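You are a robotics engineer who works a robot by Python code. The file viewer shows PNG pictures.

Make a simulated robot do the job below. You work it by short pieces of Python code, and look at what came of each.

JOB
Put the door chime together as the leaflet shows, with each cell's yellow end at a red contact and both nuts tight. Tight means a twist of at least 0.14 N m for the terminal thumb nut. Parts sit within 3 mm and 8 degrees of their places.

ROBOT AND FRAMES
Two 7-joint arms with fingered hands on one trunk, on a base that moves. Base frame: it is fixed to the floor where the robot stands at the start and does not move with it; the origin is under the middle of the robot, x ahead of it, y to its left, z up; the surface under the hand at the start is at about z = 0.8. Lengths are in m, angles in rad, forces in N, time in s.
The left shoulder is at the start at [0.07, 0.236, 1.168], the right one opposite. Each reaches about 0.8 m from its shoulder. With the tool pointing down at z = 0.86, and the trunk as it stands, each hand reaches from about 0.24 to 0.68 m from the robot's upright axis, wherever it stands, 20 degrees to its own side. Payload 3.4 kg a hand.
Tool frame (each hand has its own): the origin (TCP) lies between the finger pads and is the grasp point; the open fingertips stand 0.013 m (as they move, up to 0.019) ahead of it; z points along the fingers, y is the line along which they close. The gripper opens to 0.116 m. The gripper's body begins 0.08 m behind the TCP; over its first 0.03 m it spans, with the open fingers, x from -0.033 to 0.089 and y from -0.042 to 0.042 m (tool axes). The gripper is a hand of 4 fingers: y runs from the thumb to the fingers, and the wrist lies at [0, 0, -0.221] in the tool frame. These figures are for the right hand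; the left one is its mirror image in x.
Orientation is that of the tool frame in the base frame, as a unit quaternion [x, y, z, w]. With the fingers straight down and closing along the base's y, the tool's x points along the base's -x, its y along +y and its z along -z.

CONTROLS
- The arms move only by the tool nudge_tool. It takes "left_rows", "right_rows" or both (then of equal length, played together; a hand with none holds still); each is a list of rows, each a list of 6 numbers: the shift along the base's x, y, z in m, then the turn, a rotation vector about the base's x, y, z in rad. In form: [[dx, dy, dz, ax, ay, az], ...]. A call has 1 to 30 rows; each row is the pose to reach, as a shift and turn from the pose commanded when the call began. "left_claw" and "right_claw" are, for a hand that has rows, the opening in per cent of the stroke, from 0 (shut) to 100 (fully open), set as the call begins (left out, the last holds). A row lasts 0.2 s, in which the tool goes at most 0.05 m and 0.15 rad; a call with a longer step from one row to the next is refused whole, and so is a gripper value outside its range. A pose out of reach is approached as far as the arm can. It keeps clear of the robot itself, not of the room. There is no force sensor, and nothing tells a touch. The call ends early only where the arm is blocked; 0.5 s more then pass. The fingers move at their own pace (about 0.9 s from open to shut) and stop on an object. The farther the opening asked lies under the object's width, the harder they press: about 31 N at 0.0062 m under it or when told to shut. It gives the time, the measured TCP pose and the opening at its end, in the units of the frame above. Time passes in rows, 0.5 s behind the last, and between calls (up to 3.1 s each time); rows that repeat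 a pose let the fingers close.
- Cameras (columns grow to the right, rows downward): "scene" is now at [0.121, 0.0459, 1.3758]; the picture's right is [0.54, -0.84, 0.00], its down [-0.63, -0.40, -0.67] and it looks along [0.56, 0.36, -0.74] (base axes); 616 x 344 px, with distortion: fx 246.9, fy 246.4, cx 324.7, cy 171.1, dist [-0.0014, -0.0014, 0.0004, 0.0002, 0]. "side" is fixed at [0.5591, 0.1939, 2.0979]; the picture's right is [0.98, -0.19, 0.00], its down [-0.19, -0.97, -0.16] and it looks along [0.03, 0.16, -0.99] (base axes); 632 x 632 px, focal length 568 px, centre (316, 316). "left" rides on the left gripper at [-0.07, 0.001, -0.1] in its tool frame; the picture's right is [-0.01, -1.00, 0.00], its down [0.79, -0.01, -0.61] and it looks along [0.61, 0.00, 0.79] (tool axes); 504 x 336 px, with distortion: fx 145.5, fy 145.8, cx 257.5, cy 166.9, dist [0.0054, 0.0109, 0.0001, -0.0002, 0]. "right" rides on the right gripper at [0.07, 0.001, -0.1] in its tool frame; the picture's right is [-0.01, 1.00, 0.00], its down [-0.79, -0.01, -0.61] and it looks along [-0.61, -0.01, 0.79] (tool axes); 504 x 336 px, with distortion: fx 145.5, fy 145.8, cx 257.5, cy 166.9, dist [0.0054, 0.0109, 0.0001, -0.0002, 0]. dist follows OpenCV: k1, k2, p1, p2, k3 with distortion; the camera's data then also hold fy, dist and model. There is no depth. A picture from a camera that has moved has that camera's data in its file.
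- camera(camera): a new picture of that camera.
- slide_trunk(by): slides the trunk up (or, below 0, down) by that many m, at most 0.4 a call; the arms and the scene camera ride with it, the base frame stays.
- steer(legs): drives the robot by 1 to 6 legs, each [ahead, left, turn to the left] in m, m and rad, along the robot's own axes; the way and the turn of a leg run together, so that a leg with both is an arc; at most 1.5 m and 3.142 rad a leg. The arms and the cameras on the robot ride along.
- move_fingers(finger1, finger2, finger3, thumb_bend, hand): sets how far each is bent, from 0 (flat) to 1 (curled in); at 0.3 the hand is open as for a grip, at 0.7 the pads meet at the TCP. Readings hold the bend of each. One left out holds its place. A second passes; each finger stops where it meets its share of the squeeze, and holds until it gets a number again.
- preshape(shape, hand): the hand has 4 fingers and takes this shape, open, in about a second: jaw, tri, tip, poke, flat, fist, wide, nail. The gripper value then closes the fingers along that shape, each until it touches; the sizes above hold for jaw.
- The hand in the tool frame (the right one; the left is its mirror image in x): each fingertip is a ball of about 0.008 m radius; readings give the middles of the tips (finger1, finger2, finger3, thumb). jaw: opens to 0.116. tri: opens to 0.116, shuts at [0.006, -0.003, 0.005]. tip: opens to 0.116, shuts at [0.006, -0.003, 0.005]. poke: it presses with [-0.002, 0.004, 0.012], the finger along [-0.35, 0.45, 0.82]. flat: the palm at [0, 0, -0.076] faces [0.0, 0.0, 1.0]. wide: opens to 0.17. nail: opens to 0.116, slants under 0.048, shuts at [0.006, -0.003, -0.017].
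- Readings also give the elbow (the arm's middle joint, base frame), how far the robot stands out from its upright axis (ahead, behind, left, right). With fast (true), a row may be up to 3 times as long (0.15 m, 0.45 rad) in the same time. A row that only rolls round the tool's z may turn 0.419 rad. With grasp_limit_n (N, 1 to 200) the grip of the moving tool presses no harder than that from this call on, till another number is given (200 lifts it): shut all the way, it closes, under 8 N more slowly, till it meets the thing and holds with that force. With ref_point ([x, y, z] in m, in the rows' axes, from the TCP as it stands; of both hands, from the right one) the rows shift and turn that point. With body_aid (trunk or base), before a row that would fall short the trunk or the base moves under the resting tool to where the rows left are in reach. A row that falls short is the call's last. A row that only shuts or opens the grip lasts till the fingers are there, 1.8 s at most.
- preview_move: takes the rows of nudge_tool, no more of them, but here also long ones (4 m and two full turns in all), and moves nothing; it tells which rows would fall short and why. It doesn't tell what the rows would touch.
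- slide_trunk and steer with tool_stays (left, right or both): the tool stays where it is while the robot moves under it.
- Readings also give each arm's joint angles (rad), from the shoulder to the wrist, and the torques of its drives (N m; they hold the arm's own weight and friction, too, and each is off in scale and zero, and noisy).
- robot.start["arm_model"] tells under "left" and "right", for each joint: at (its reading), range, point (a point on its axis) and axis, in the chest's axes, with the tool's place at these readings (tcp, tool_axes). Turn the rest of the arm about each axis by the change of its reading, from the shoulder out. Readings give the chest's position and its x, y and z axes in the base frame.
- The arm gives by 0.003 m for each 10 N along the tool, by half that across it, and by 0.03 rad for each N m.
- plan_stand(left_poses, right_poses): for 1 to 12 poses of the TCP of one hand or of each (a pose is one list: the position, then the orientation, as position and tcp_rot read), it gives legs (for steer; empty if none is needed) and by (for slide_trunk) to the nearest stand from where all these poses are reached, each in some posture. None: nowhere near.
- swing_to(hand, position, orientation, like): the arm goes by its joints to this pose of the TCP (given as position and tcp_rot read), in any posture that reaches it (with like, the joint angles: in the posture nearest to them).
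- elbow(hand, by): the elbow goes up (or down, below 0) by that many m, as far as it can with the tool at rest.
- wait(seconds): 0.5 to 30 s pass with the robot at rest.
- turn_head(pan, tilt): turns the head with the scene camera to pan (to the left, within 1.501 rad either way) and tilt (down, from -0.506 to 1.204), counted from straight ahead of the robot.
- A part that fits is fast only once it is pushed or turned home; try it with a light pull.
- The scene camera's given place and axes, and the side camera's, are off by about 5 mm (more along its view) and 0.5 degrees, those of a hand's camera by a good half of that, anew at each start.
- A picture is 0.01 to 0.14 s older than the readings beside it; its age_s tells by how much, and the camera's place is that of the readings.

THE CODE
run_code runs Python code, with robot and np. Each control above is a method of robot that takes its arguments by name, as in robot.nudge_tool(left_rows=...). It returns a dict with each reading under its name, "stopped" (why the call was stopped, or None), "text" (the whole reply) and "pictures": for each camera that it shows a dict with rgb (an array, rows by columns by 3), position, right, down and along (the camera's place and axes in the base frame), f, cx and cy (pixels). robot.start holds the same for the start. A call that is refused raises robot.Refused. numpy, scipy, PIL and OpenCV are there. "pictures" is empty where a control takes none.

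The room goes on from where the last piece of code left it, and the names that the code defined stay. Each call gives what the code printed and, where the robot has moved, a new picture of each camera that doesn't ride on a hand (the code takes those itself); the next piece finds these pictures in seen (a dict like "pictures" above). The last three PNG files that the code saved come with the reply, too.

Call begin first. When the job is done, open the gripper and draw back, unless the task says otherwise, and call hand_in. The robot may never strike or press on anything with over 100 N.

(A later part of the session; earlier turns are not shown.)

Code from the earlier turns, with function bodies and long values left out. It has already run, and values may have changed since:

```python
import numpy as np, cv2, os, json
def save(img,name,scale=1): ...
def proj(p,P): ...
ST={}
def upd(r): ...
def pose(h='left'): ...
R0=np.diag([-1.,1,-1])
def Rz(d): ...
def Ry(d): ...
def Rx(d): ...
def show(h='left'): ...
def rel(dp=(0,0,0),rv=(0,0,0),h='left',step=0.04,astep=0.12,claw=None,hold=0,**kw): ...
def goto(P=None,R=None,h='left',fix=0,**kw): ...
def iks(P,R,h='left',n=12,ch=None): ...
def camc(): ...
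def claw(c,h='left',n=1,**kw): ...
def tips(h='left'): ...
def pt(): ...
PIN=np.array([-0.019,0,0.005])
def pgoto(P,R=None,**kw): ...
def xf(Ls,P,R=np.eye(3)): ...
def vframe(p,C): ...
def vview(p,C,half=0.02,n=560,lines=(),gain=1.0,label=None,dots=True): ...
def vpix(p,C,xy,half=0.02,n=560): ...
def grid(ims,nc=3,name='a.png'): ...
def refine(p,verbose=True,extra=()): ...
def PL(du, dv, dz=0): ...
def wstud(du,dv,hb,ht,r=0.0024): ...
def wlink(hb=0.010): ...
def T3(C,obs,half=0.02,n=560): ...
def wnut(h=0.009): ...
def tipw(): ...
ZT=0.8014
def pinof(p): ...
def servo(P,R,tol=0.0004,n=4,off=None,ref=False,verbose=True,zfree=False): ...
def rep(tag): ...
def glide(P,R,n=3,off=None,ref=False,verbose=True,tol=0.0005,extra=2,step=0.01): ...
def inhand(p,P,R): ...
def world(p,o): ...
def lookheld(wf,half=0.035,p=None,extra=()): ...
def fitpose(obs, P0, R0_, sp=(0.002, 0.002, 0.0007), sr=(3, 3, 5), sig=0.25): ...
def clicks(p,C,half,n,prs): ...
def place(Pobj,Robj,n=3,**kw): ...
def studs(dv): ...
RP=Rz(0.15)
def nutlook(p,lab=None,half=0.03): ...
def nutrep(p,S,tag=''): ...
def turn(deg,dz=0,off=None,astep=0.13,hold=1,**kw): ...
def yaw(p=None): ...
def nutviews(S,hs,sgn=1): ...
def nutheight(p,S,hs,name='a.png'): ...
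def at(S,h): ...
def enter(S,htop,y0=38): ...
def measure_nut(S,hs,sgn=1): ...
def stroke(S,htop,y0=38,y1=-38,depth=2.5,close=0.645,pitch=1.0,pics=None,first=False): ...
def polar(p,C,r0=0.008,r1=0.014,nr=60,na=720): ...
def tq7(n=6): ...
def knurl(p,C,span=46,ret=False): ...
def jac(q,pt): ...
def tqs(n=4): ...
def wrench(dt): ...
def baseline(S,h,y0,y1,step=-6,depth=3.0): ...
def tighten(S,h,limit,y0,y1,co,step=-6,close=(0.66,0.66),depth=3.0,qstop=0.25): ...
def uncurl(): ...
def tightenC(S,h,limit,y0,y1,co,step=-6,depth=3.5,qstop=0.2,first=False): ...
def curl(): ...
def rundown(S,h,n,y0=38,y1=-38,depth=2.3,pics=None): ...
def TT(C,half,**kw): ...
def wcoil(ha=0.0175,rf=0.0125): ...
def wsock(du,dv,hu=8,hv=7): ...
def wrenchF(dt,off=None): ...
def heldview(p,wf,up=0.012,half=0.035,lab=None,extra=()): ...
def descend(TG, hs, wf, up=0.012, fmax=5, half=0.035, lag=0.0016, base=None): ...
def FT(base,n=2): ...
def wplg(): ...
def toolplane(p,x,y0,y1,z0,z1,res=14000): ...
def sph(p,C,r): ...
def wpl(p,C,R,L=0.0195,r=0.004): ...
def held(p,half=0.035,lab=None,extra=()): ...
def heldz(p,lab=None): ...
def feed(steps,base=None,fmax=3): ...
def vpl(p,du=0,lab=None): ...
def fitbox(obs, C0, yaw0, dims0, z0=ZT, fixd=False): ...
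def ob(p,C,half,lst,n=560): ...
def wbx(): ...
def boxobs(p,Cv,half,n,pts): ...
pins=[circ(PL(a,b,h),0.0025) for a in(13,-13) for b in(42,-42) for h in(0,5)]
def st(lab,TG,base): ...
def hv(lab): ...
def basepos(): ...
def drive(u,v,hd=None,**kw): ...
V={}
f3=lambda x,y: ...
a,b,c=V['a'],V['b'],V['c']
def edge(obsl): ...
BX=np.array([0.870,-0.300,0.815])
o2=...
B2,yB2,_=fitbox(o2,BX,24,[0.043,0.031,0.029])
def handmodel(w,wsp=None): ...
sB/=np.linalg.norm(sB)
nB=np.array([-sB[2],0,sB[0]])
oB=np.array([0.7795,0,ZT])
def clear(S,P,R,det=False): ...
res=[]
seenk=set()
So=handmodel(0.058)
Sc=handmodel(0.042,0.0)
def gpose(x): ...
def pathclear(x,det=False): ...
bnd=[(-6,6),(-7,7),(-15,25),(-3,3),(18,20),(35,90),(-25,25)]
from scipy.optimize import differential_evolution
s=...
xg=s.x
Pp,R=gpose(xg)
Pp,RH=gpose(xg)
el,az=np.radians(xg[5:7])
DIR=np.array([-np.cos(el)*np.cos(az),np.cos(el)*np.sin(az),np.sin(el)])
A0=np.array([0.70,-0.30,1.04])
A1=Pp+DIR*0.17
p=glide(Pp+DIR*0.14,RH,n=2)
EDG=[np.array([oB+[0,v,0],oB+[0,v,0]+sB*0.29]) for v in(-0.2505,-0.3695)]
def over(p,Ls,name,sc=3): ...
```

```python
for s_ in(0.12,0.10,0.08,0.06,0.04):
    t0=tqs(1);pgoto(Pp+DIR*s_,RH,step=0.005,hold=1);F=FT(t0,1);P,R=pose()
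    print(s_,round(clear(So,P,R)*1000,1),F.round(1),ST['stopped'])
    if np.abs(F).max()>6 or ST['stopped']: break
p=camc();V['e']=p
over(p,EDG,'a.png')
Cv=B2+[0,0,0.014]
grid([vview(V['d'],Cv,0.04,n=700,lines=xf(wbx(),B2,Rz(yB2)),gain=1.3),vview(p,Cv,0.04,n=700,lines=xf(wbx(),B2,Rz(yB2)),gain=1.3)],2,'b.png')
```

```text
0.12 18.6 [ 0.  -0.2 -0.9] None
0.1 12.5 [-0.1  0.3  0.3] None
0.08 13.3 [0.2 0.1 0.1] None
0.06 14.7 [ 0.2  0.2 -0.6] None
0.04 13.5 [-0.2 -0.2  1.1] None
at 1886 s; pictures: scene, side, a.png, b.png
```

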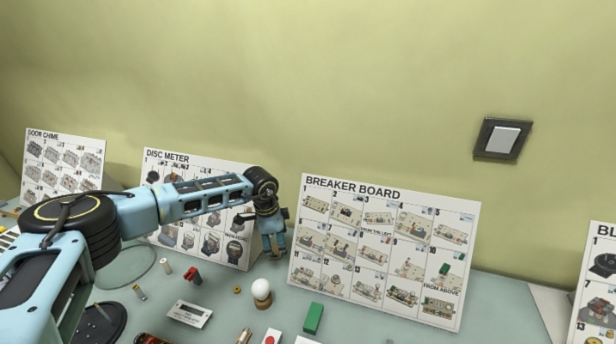

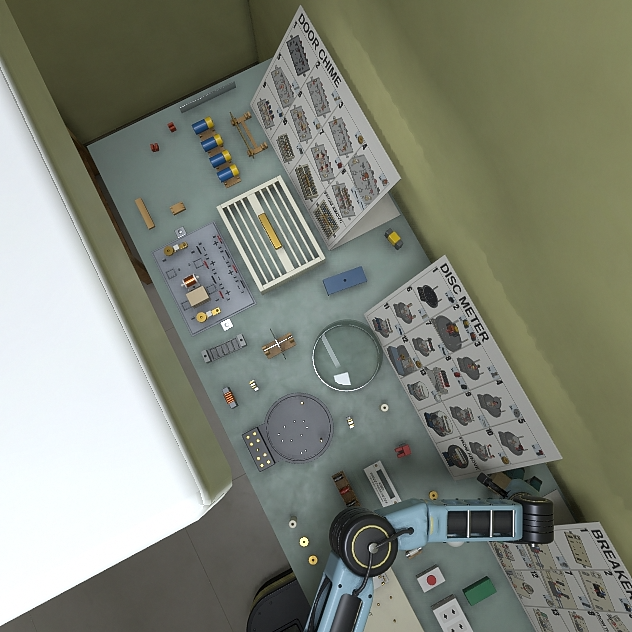

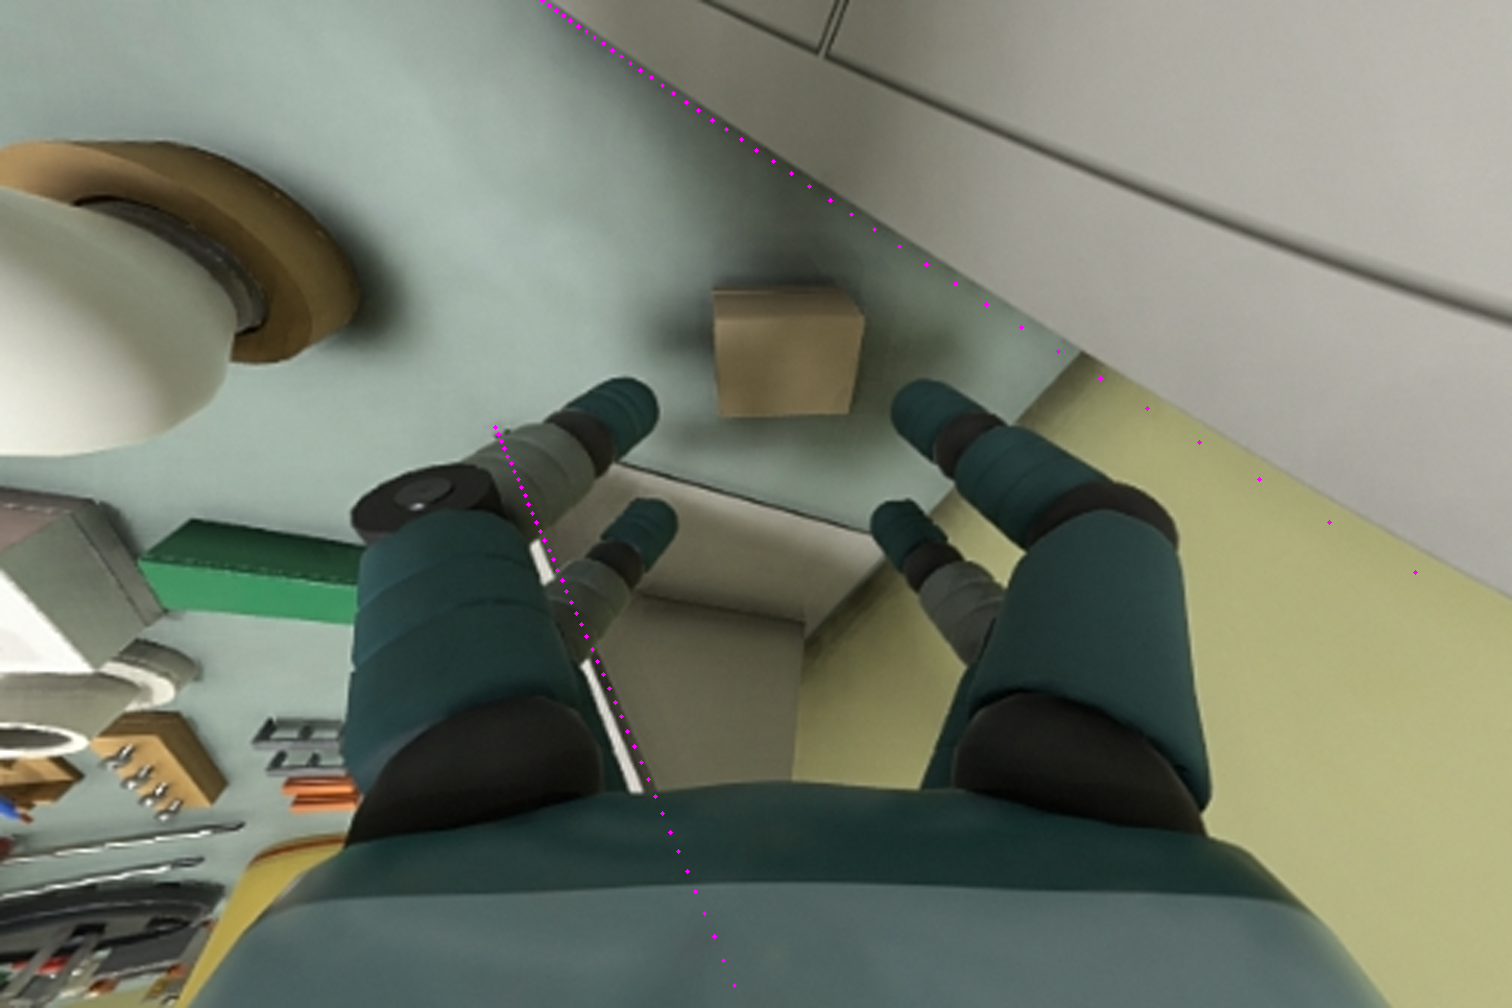

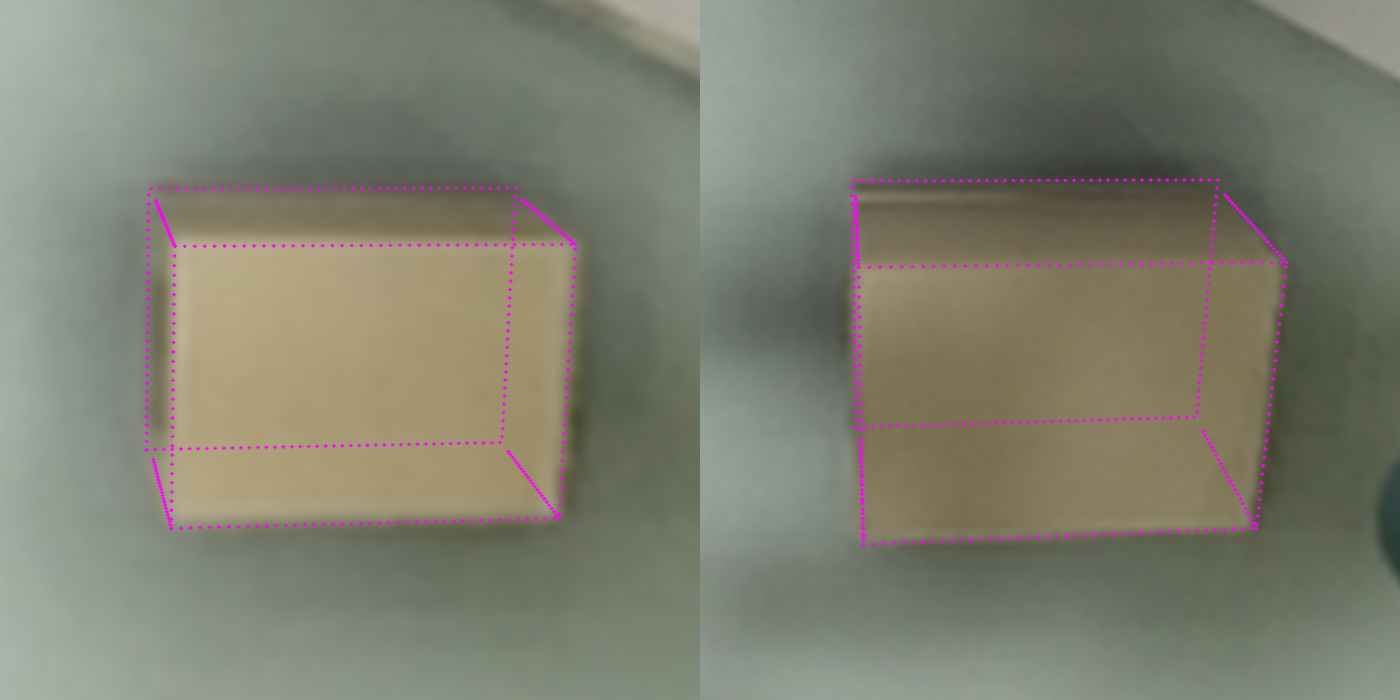

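```python
Q=Pp+np.array([-0.003,-0.0005,0.025]);print([round(clear(So,X-RH@PIN,RH)*1000,1) for X in(Q,(Q+Pp)/2,Pp)])
for X in(Q,(Q+Pp)/2):
    t0=tqs(1);pgoto(X,RH,step=0.005,hold=1);print(FT(t0,1).round(1))
t0=tqs(1);p=glide(Pp,RH,n=2);print(FT(t0,1).round(1));V['f']=p
a=vview(p,Cv,0.04,n=700,lines=xf(wbx(),B2,Rz(yB2)),gain=1.3)
claw(0,n=8,grasp_limit_n=10);pt()
p=camc();V['g']=p
b=vview(p,Cv,0.04,n=700,lines=xf(wbx(),B2,Rz(yB2)),gain=1.3)
grid([a,b],2)
```

```text
[np.float64(12.3), np.float64(12.0), np.float64(12.3)]
[ 0.1  0.2 -0.2]
[-0.1  0.1  0.2]
glide: meas-target [ 0.45 -0.63 -0.22] est [ 0.18 -0.25 -0.09] rot [-0.26 -0.03  0.03] n 4
[-0.5 -0.1  1.1]
0.0261 [0.55, 0.7, 0.71, 0.56] [[-18.9, 29.7, 5.0], [18.4, 7.4, 4.7], [19.1, -6.2, 4.8], [-17.7, -28.6, 4.8]]
at 1893 s; pictures: scene, side, a.png
```

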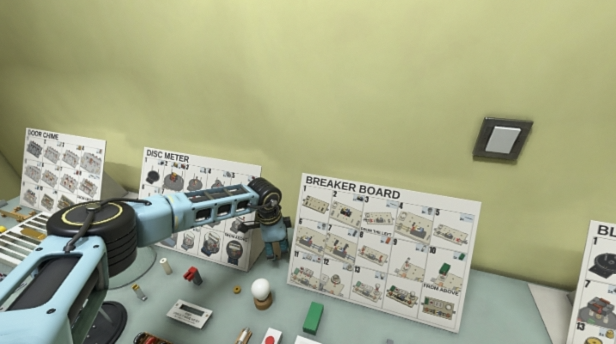

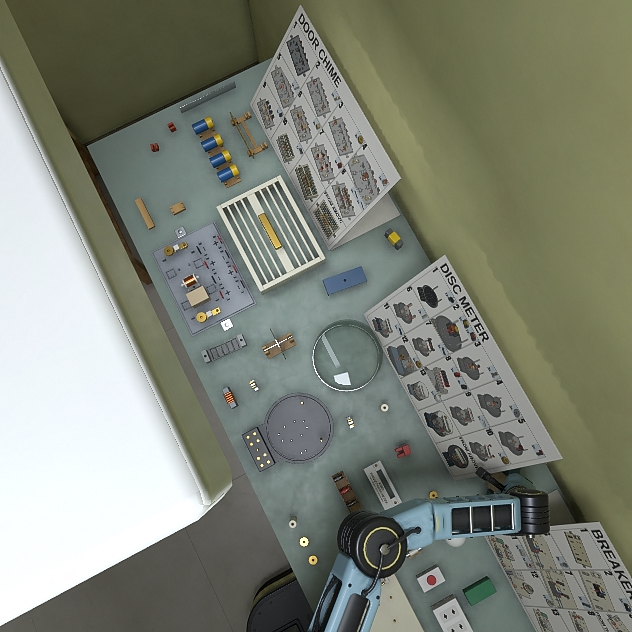

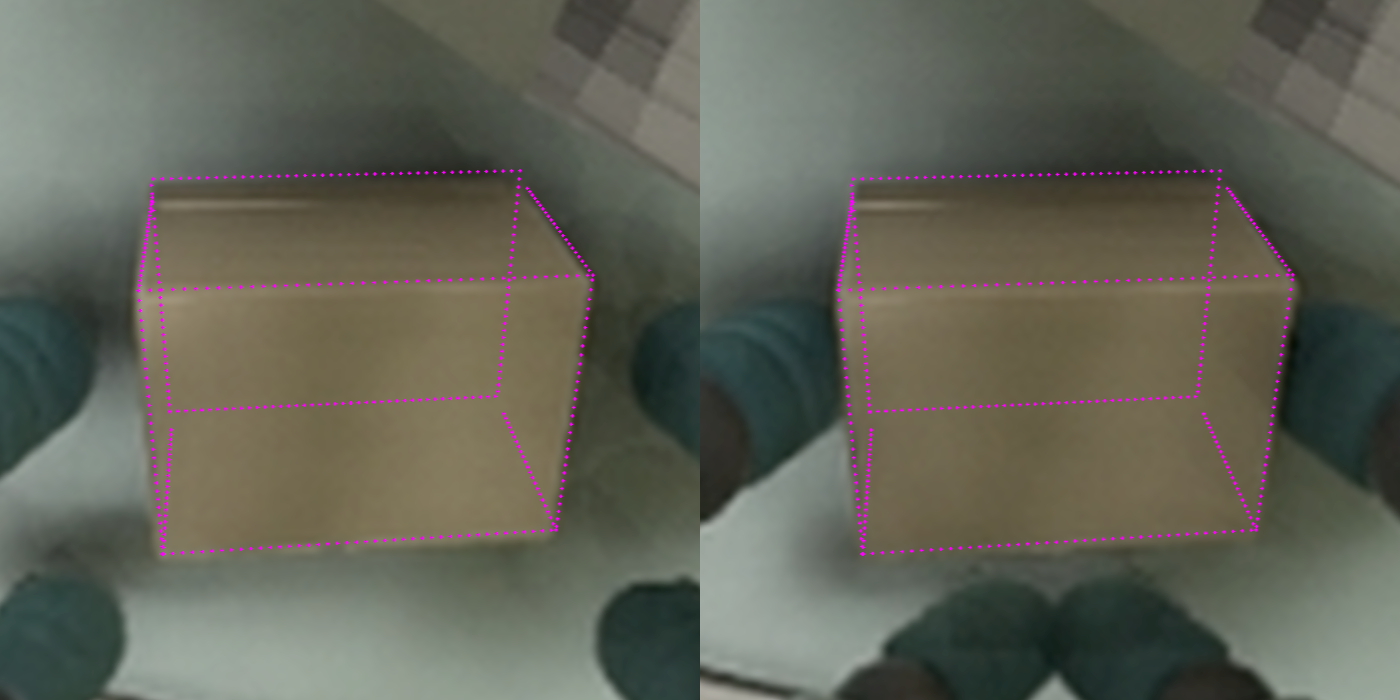

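```python
upd(robot.wait(seconds=1));pt()
pGrip=camc();OH=inhand(pGrip,B2+Rz(yB2)@[0,-0.0009,0],Rz(yB2))
pgoto(Pp+DIR*0.012,RH,step=0.004,hold=1);pA=camc();pt()
ok=abs(tips()[0,1]-tips()[3,1])>0.05
if ok:
    for s_ in(0.04,0.07,0.10,0.13,0.17):
        t0=tqs(1);pgoto(Pp+DIR*s_,RH,step=0.006,hold=1);F=FT(t0,1);P,R=pose()
        print(s_,round(clear(Sc,P,R)*1000,1),F.round(1),ST['stopped'])
        if np.abs(F).max()>6 or ST['stopped']: break
pB=camc();pt()
grid([heldview(q,wbx(),0.014,0.04) for q in (pGrip,pA,pB)])
```

```text
0.025 [0.56, 0.71, 0.71, 0.56] [[-18.5, 27.6, 5.2], [19.5, 5.9, 4.3], [19.2, -5.0, 5.1], [-17.3, -26.8, 4.6]]
0.025 [0.56, 0.71, 0.71, 0.56] [[-18.5, 27.6, 5.2], [19.5, 5.9, 4.3], [19.2, -5.0, 5.1], [-17.3, -26.8, 4.6]]
0.04 13.8 [-0.3 -0.5  0.1] None
0.07 13.9 [ 0.1 -0.1 -0.7] None
0.1 15.1 [0.1 0.3 0.5] None
0.13 23.9 [-0.2 -0.2 -0.3] None
0.17 40.3 [ 0.2 -0.3 -0.4] None
0.0251 [0.57, 0.71, 0.71, 0.56] [[-18.6, 27.1, 4.1], [19.5, 5.9, 4.3], [19.2, -5.0, 5.1], [-17.2, -27.9, 4.3]]
at 1904 s; pictures: scene, side, a.png
```

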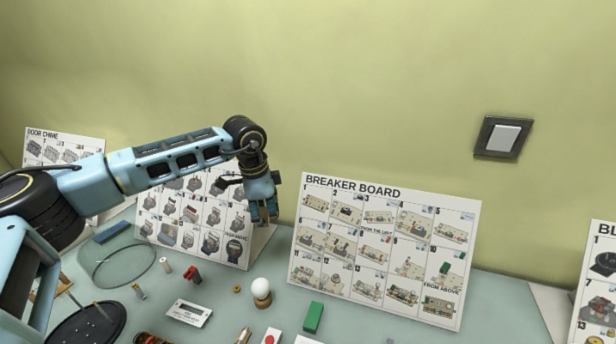

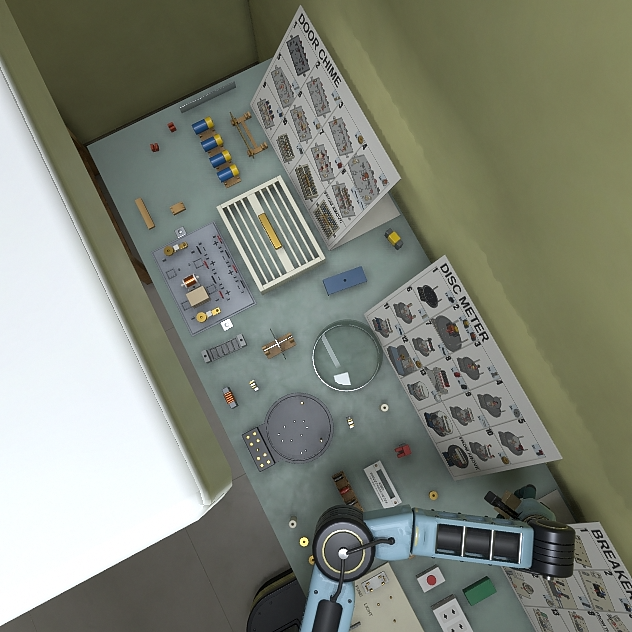

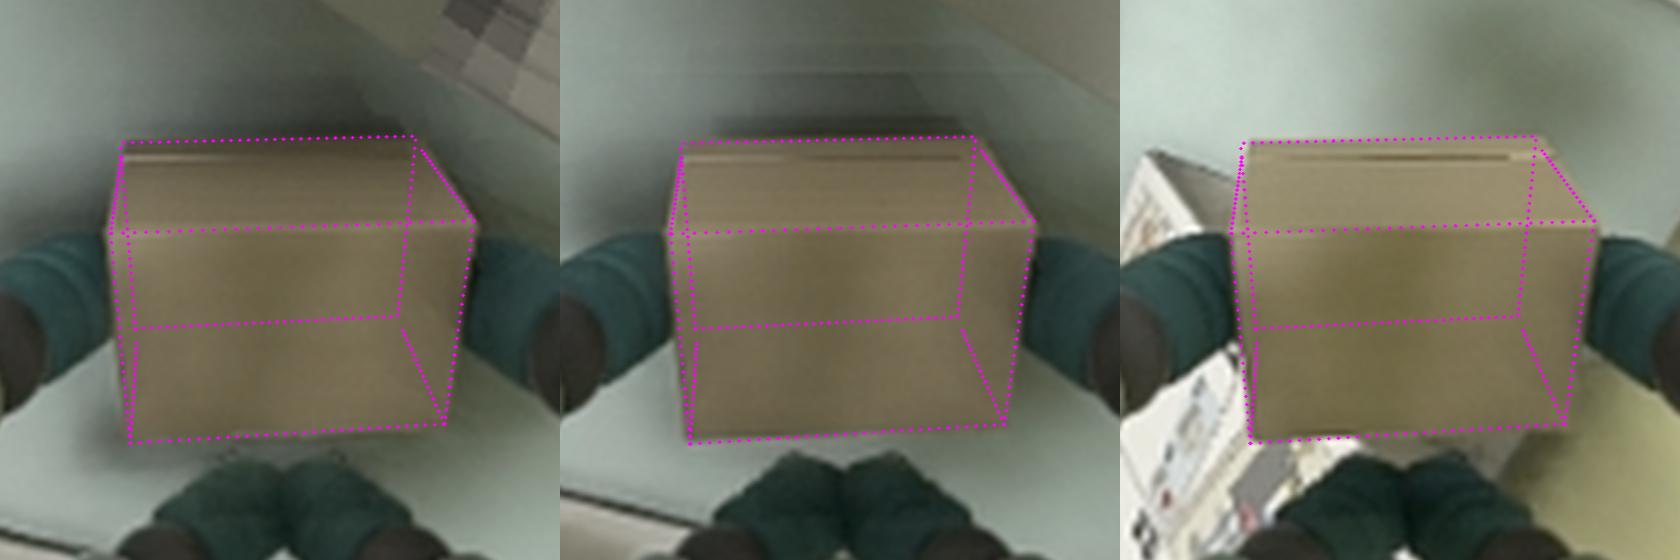

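```python
pgoto([0.76,-0.31,1.0],RH,step=0.015)
pgoto([0.70,-0.36,0.98],Rz(-25)@RH,step=0.015);show()
drive(0.059,-0.615,0);pt()
drive(0.059,0.329,0);pt();show()
upd(robot.turn_head(pan=0.55,tilt=0.75))
p=camc();save(heldview(p,wbx(),0.014,0.04),'a.png');save(p['rgb'],'b.png',2)
```

```text
left P [ 0.6991 -0.3778  0.9857] rpy [-7.1   4.15 89.93] w 0.0251 q [1.789, 1.241, -1.681, 2.203, -1.518, 1.475, 0.962] stop None
base [ 0.052 -0.621  0.13 ] None
0.0251 [0.57, 0.71, 0.71, 0.56] [[-18.6, 27.1, 4.1], [19.5, 5.9, 4.3], [19.2, -5.0, 5.1], [-17.2, -27.9, 4.3]]
base [0.051 0.335 0.589] None
0.0251 [0.57, 0.71, 0.71, 0.56] [[-18.6, 27.1, 4.1], [19.5, 5.9, 4.3], [19.2, -5.0, 5.1], [-17.2, -27.9, 4.3]]
left P [0.4617 0.578  0.9864] rpy [-7.08  4.19 90.6 ] w 0.0251 q [1.789, 1.243, -1.681, 2.201, -1.517, 1.478, 0.962] stop None
at 1916 s; pictures: scene, side, a.png, b.png
```

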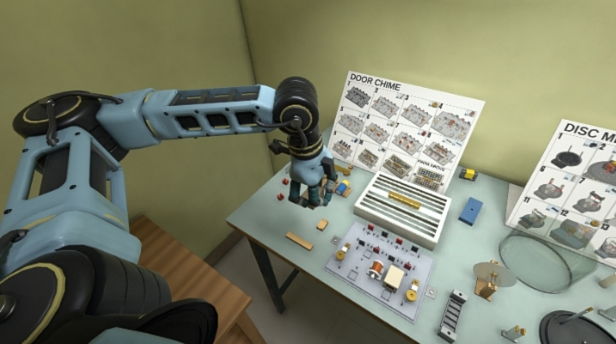

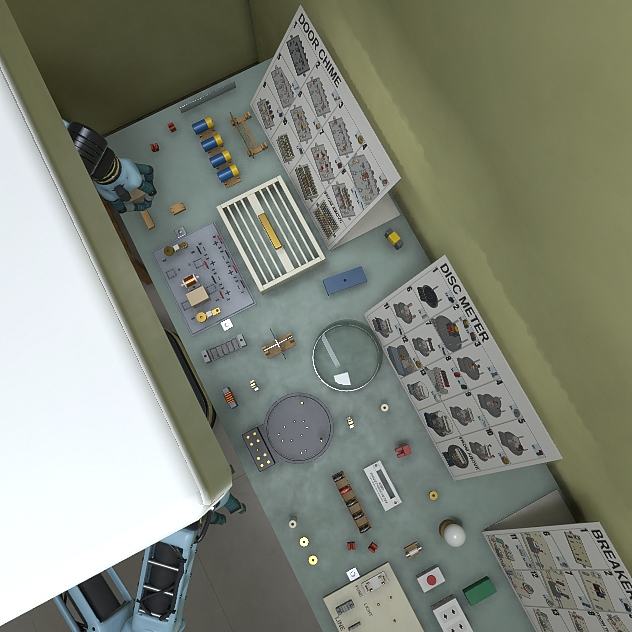

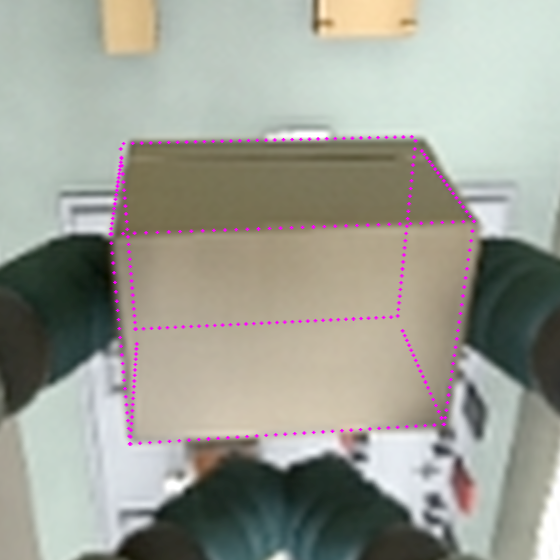

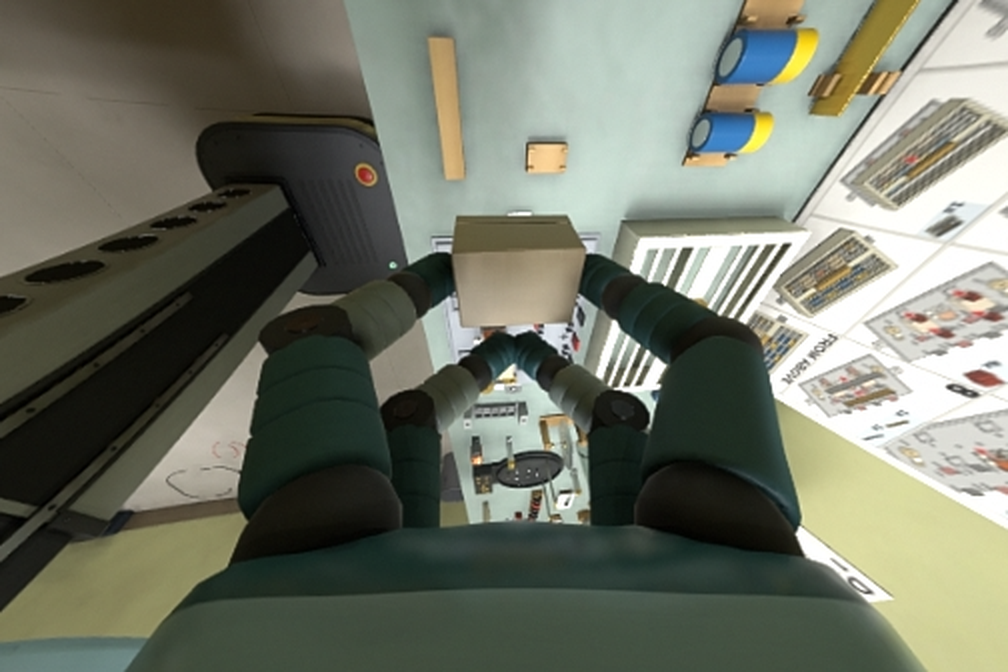

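```python
TG=np.array([0.495,0.69,ZT]);RB=Rz(0)
Rt=RB@OH[1].T
goto(TG+[0,0,0.04]-Rt@OH[0],Rt,step=0.02)
p=place(TG+[0,0,0.006],RB,n=3)
def descend0(TG,hs,fmax=2.5):
    T0_=tqs(3)
    for h0,h in zip(hs[:-1],hs[1:]):
        rel([0,0,(h-h0)/1000],hold=1,step=0.002);F=FT(T0_);p=camc();C,Rr=world(p,OH)
        print('h %.1f'%h,((C-TG)*1000).round(2),F.round(1))
        if -F[2]>fmax: break
    return p
p=descend0(TG,[6,3,1.5,0.5,-0.5,-1.5])
claw(55,n=4)
rel([0,0,0.02],step=0.005)
RH=Rz(90)@Ry(20)@R0
p=glide(TG+[0,0,0.045],RH,n=3);V['a']=p
p2=glide(TG+[0,0,0.019],RH,n=3);V['b']=p2
Cv=TG+[0,0,0.014]
grid([vview(q,Cv,0.04,n=700,lines=xf(wbx(),TG,RB),gain=1.3) for q in(p,p2)],2)
```

```text
glide: meas-target [-0.12  0.02 -0.52] est [-0.05  0.01 -0.21] rot [0.16 0.15 0.07] n 3
h 3.0 [0.01 0.06 1.97] [ 0.2  0.  -0.2]
h 1.5 [ 0.32 -0.24  0.92] [ 0.2 -0.  -0.1]
h 0.5 [ 0.82 -0.47  0.09] [ 0.2 -0.1 -0. ]
h -0.5 [ 0.38 -0.17 -0.32] [-0.1  0.1 -0.8]
h -1.5 [ 0.48 -0.04 -1.3 ] [ 0.1 -0.6 -3.1]
glide: meas-target [ 0.5  -0.58  0.57] est [ 0.2  -0.23  0.23] rot [-0.11 -0.05  0.23] n 3
glide: meas-target [-0.87  0.84  0.12] est [-0.35  0.34  0.05] rot [-0.14 -0.07  0.14] n 5
at 1936 s; pictures: scene, side, a.png
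```

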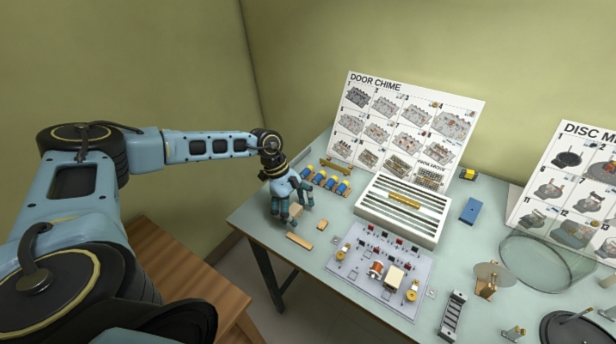

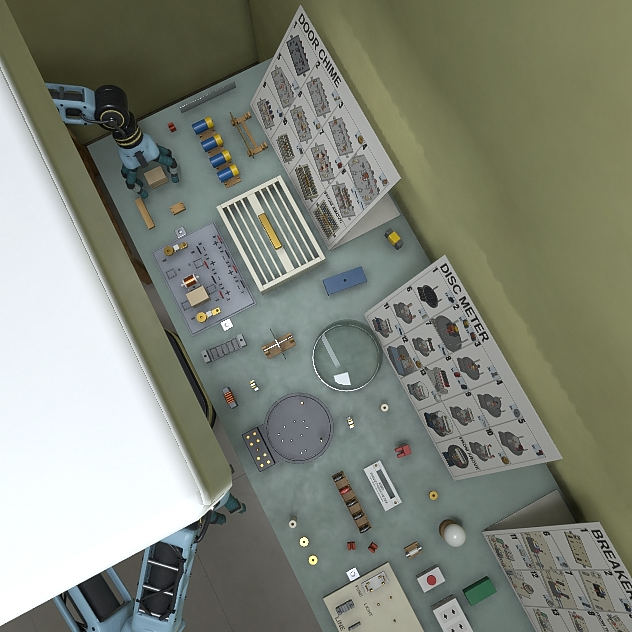

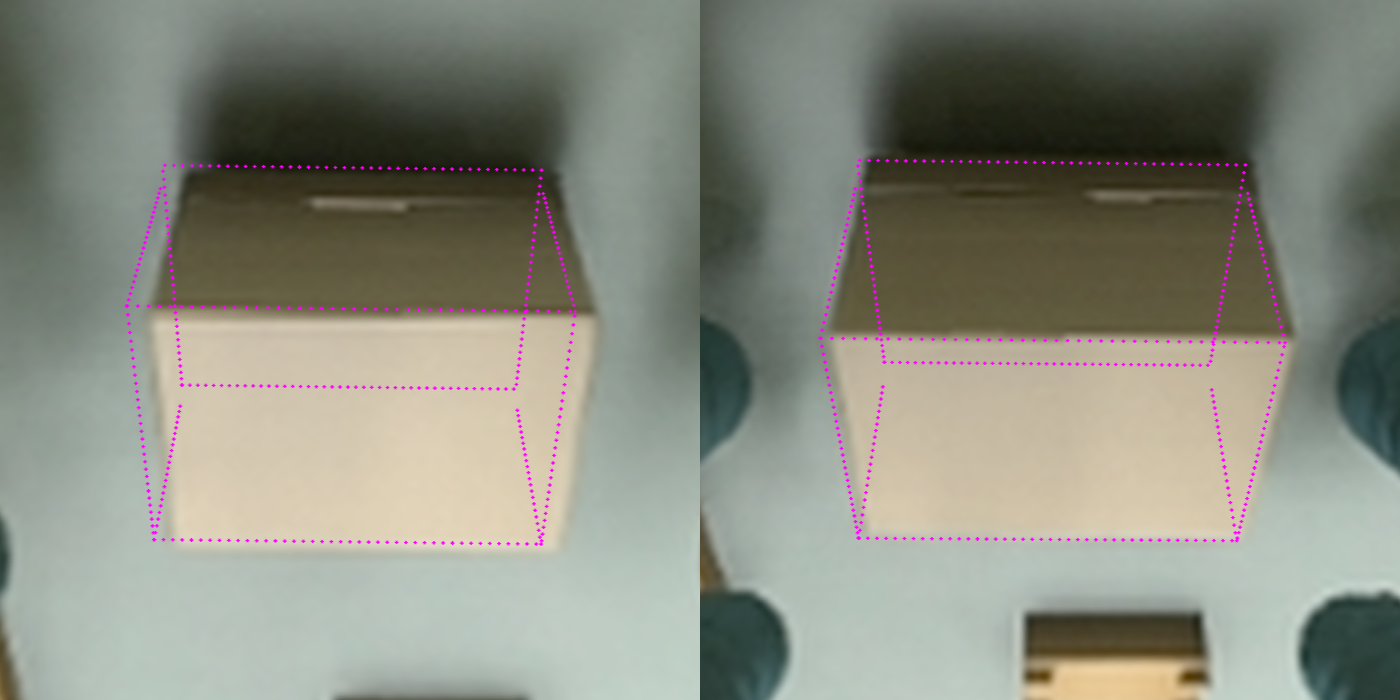

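```python
rel([0.0017,-0.0004,0],hold=1)
claw(0,n=8,grasp_limit_n=10);upd(robot.wait(seconds=1));pt()
pGrip=camc();TG0=TG+[0.0015,0,0]
rel([0,0,0.012],step=0.004,hold=1);rel([0,0,0.05],step=0.015,hold=1);pB=camc();pt()
OH=inhand(pGrip,TG0,RB)
Cg=world(pGrip,OH)[0]+[0,0,0.014];Cb=world(pB,OH)[0]+[0,0,0.014]
grid([vview(pGrip,Cg,0.035,n=800,lines=xf(wbx(),*world(pGrip,OH)),gain=1.3),vview(pB,Cb,0.035,n=800,gain=1.3)],2)
```

```text
0.0254 [0.55, 0.72, 0.71, 0.57] [[-18.6, 28.7, 4.3], [19.1, 5.3, 4.0], [19.0, -6.6, 2.8], [-17.3, -25.5, 3.9]]
0.0254 [0.55, 0.72, 0.71, 0.57] [[-18.6, 28.7, 4.3], [19.1, 5.3, 4.0], [19.0, -6.6, 2.8], [-17.3, -25.5, 3.9]]
at 1942 s; pictures: scene, side, a.png
```

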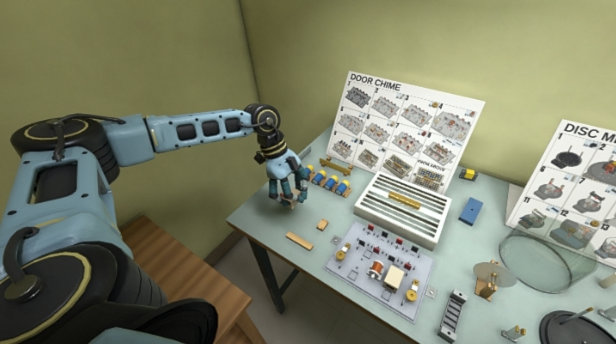

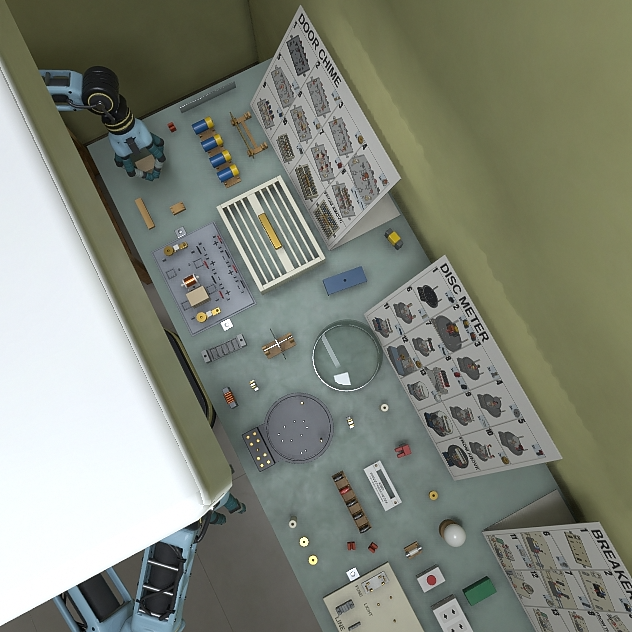

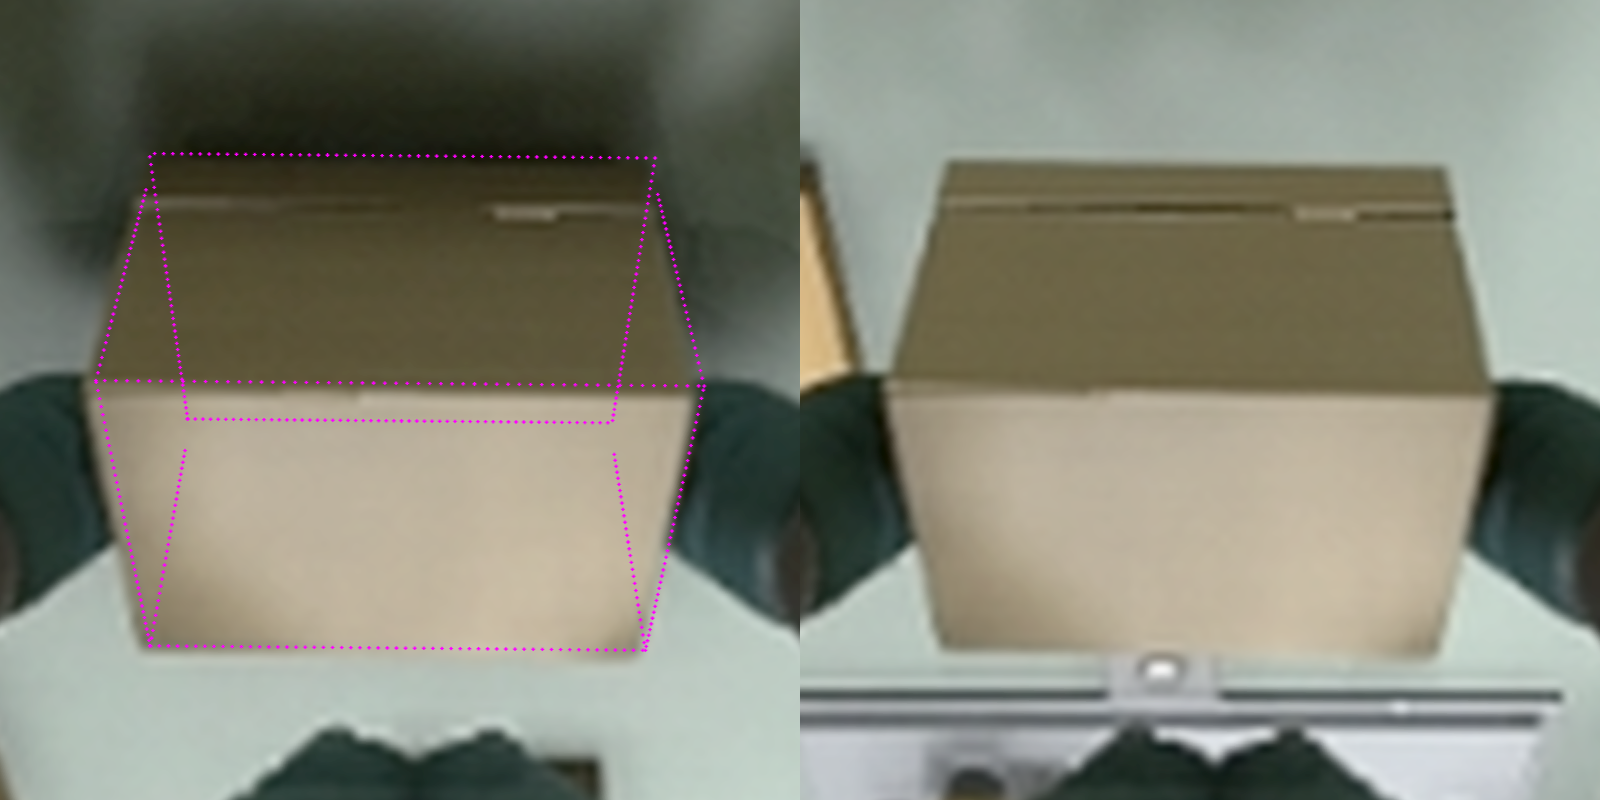

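```python
Pb,Rb=fitpose(boxobs(pB,Cb,0.035,800,[(886,389),(1496,396),(1439,658),(941,654),(947,160),(1446,167)]),*world(pB,OH),sp=(0.002,0.002,0.0005),sr=(0.7,0.7,3))
OH=inhand(pB,Pb,Rb)
TG=PL(0,42,0);RO=Rz(-180)@RP
Rt=RO@OH[1].T
pgoto([0.48,0.58,0.90],Rz(0)@Ry(20)@R0,step=0.02,astep=0.08)
goto(TG+[0,0,0.07]-Rt@OH[0],Rt,step=0.02,astep=0.08);show()
p=place(TG+[0,0,0.04],RO,n=2,ref=True);p=refine(camc())
a=vview(p,TG+[0,0,0.02],0.05,n=800,lines=xf(wbx(),*world(p,OH))+pins,gain=1.3)
p=place(TG+[0,0,0.012],RO,n=3,ref=True);p=refine(camc());V['d']=p
b=vview(p,TG+[0,0,0.02],0.05,n=800,lines=xf(wbx(),*world(p,OH))+pins,gain=1.3)
grid([a,b],2)
```

```text
fit d [-0.48 -0.69  0.38] rot [-0.19 -0.18 -0.07] res px [ 0.2  -0.08 -0.11 -0.04 -0.17  0.08  0.18 -0.15 -0.4   0.14  0.29  0.  ]
left P [0.4581 0.4776 0.9068] rpy [ -0.38  19.97 -89.99] w 0.0251 q [1.604, 0.532, -1.792, 1.916, -1.679, 1.71, -1.766] stop None
glide: meas-target [ 0.31 -0.24 -0.03] est [ 0.13 -0.09 -0.01] rot [-0.23 -0.18  0.14] n 3
refine 3 [-0.17 -0.29  0.09] [-0.01  0.01 -0.06]
glide: meas-target [ 0.15  0.02 -0.31] est [ 0.06  0.01 -0.13] rot [ 0.01 -0.06  0.27] n 3
refine 2 [-0.07  0.02  0.03] [ 0.02  0.   -0.01]
at 1956 s; pictures: scene, side, a.png
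```

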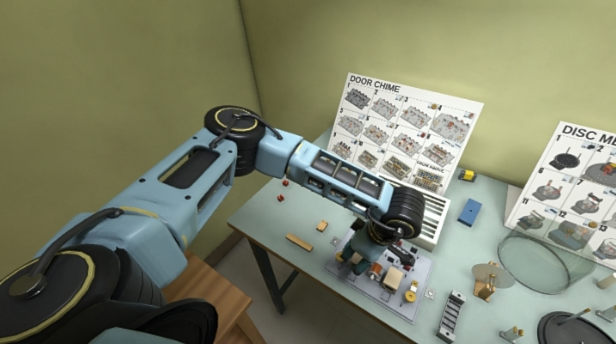

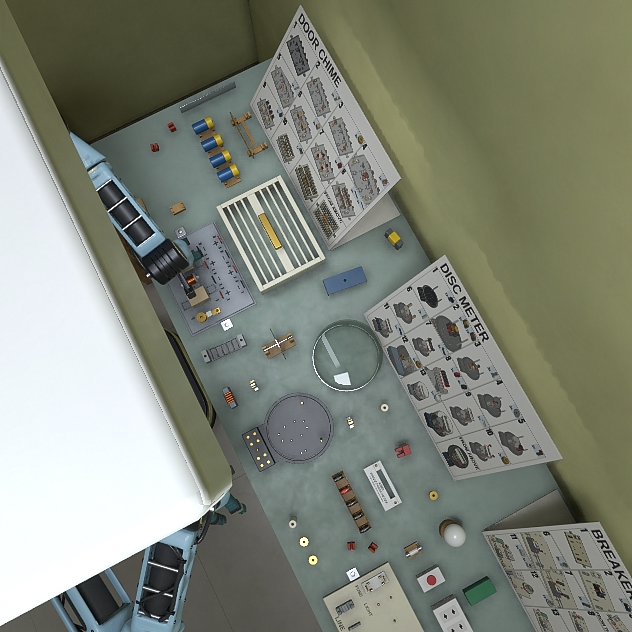

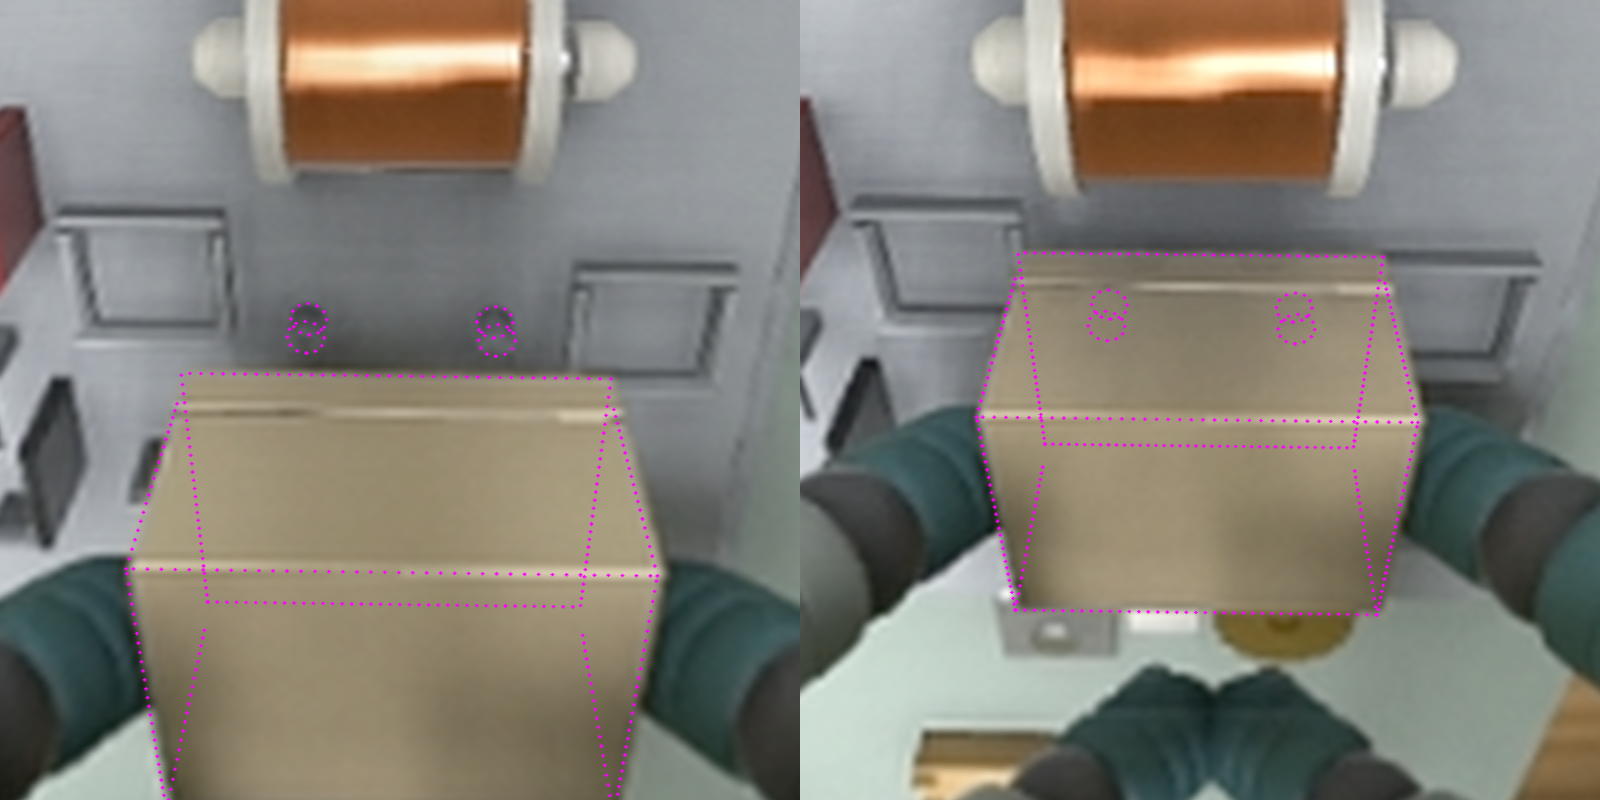

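```python
p=place(TG+[0,0,0.0075],RO,n=2,ref=True,extra=3)
ims,p=descend(TG,[7.5,6,4.5,3,1.5,0.3,-0.7],wbx(),up=0.012,fmax=4,half=0.04)
grid(ims)
```

```text
glide: meas-target [ 0.51 -0.03  0.35] est [ 0.21 -0.01  0.14] rot [-0.02  0.14 -0.29] n 2
h 6.0 obj-target [0.04 0.27 5.82] F [-0.1 -0.1  0. ] [[-18.6, 28.7, 4.3], [-18.1, -26.5, 5.4]]
h 4.5 obj-target [0.53 0.42 4.27] F [-0.  -0.1 -0.2] [[-18.6, 28.7, 4.3], [-18.1, -26.5, 5.4]]
h 3.0 obj-target [ 0.23 -0.08  2.69] F [-0.1 -0.2 -0. ] [[-18.6, 28.7, 4.3], [-18.1, -26.5, 5.4]]
h 1.5 obj-target [0.13 0.74 1.46] F [-0.5  0.3 -0.4] [[-18.6, 28.7, 4.3], [-18.1, -26.5, 5.4]]
h 0.3 obj-target [0.28 0.9  1.75] F [-0.2 -0.3 -1.2] [[-18.6, 28.7, 4.3], [-18.1, -26.5, 5.4]]
h -0.7 obj-target [0.79 0.73 1.74] F [ 0.3 -0.2 -3.4] [[-18.6, 28.7, 4.3], [-18.1, -26.5, 5.4]]
resist
at 1965 s; pictures: scene, side, a.png
```

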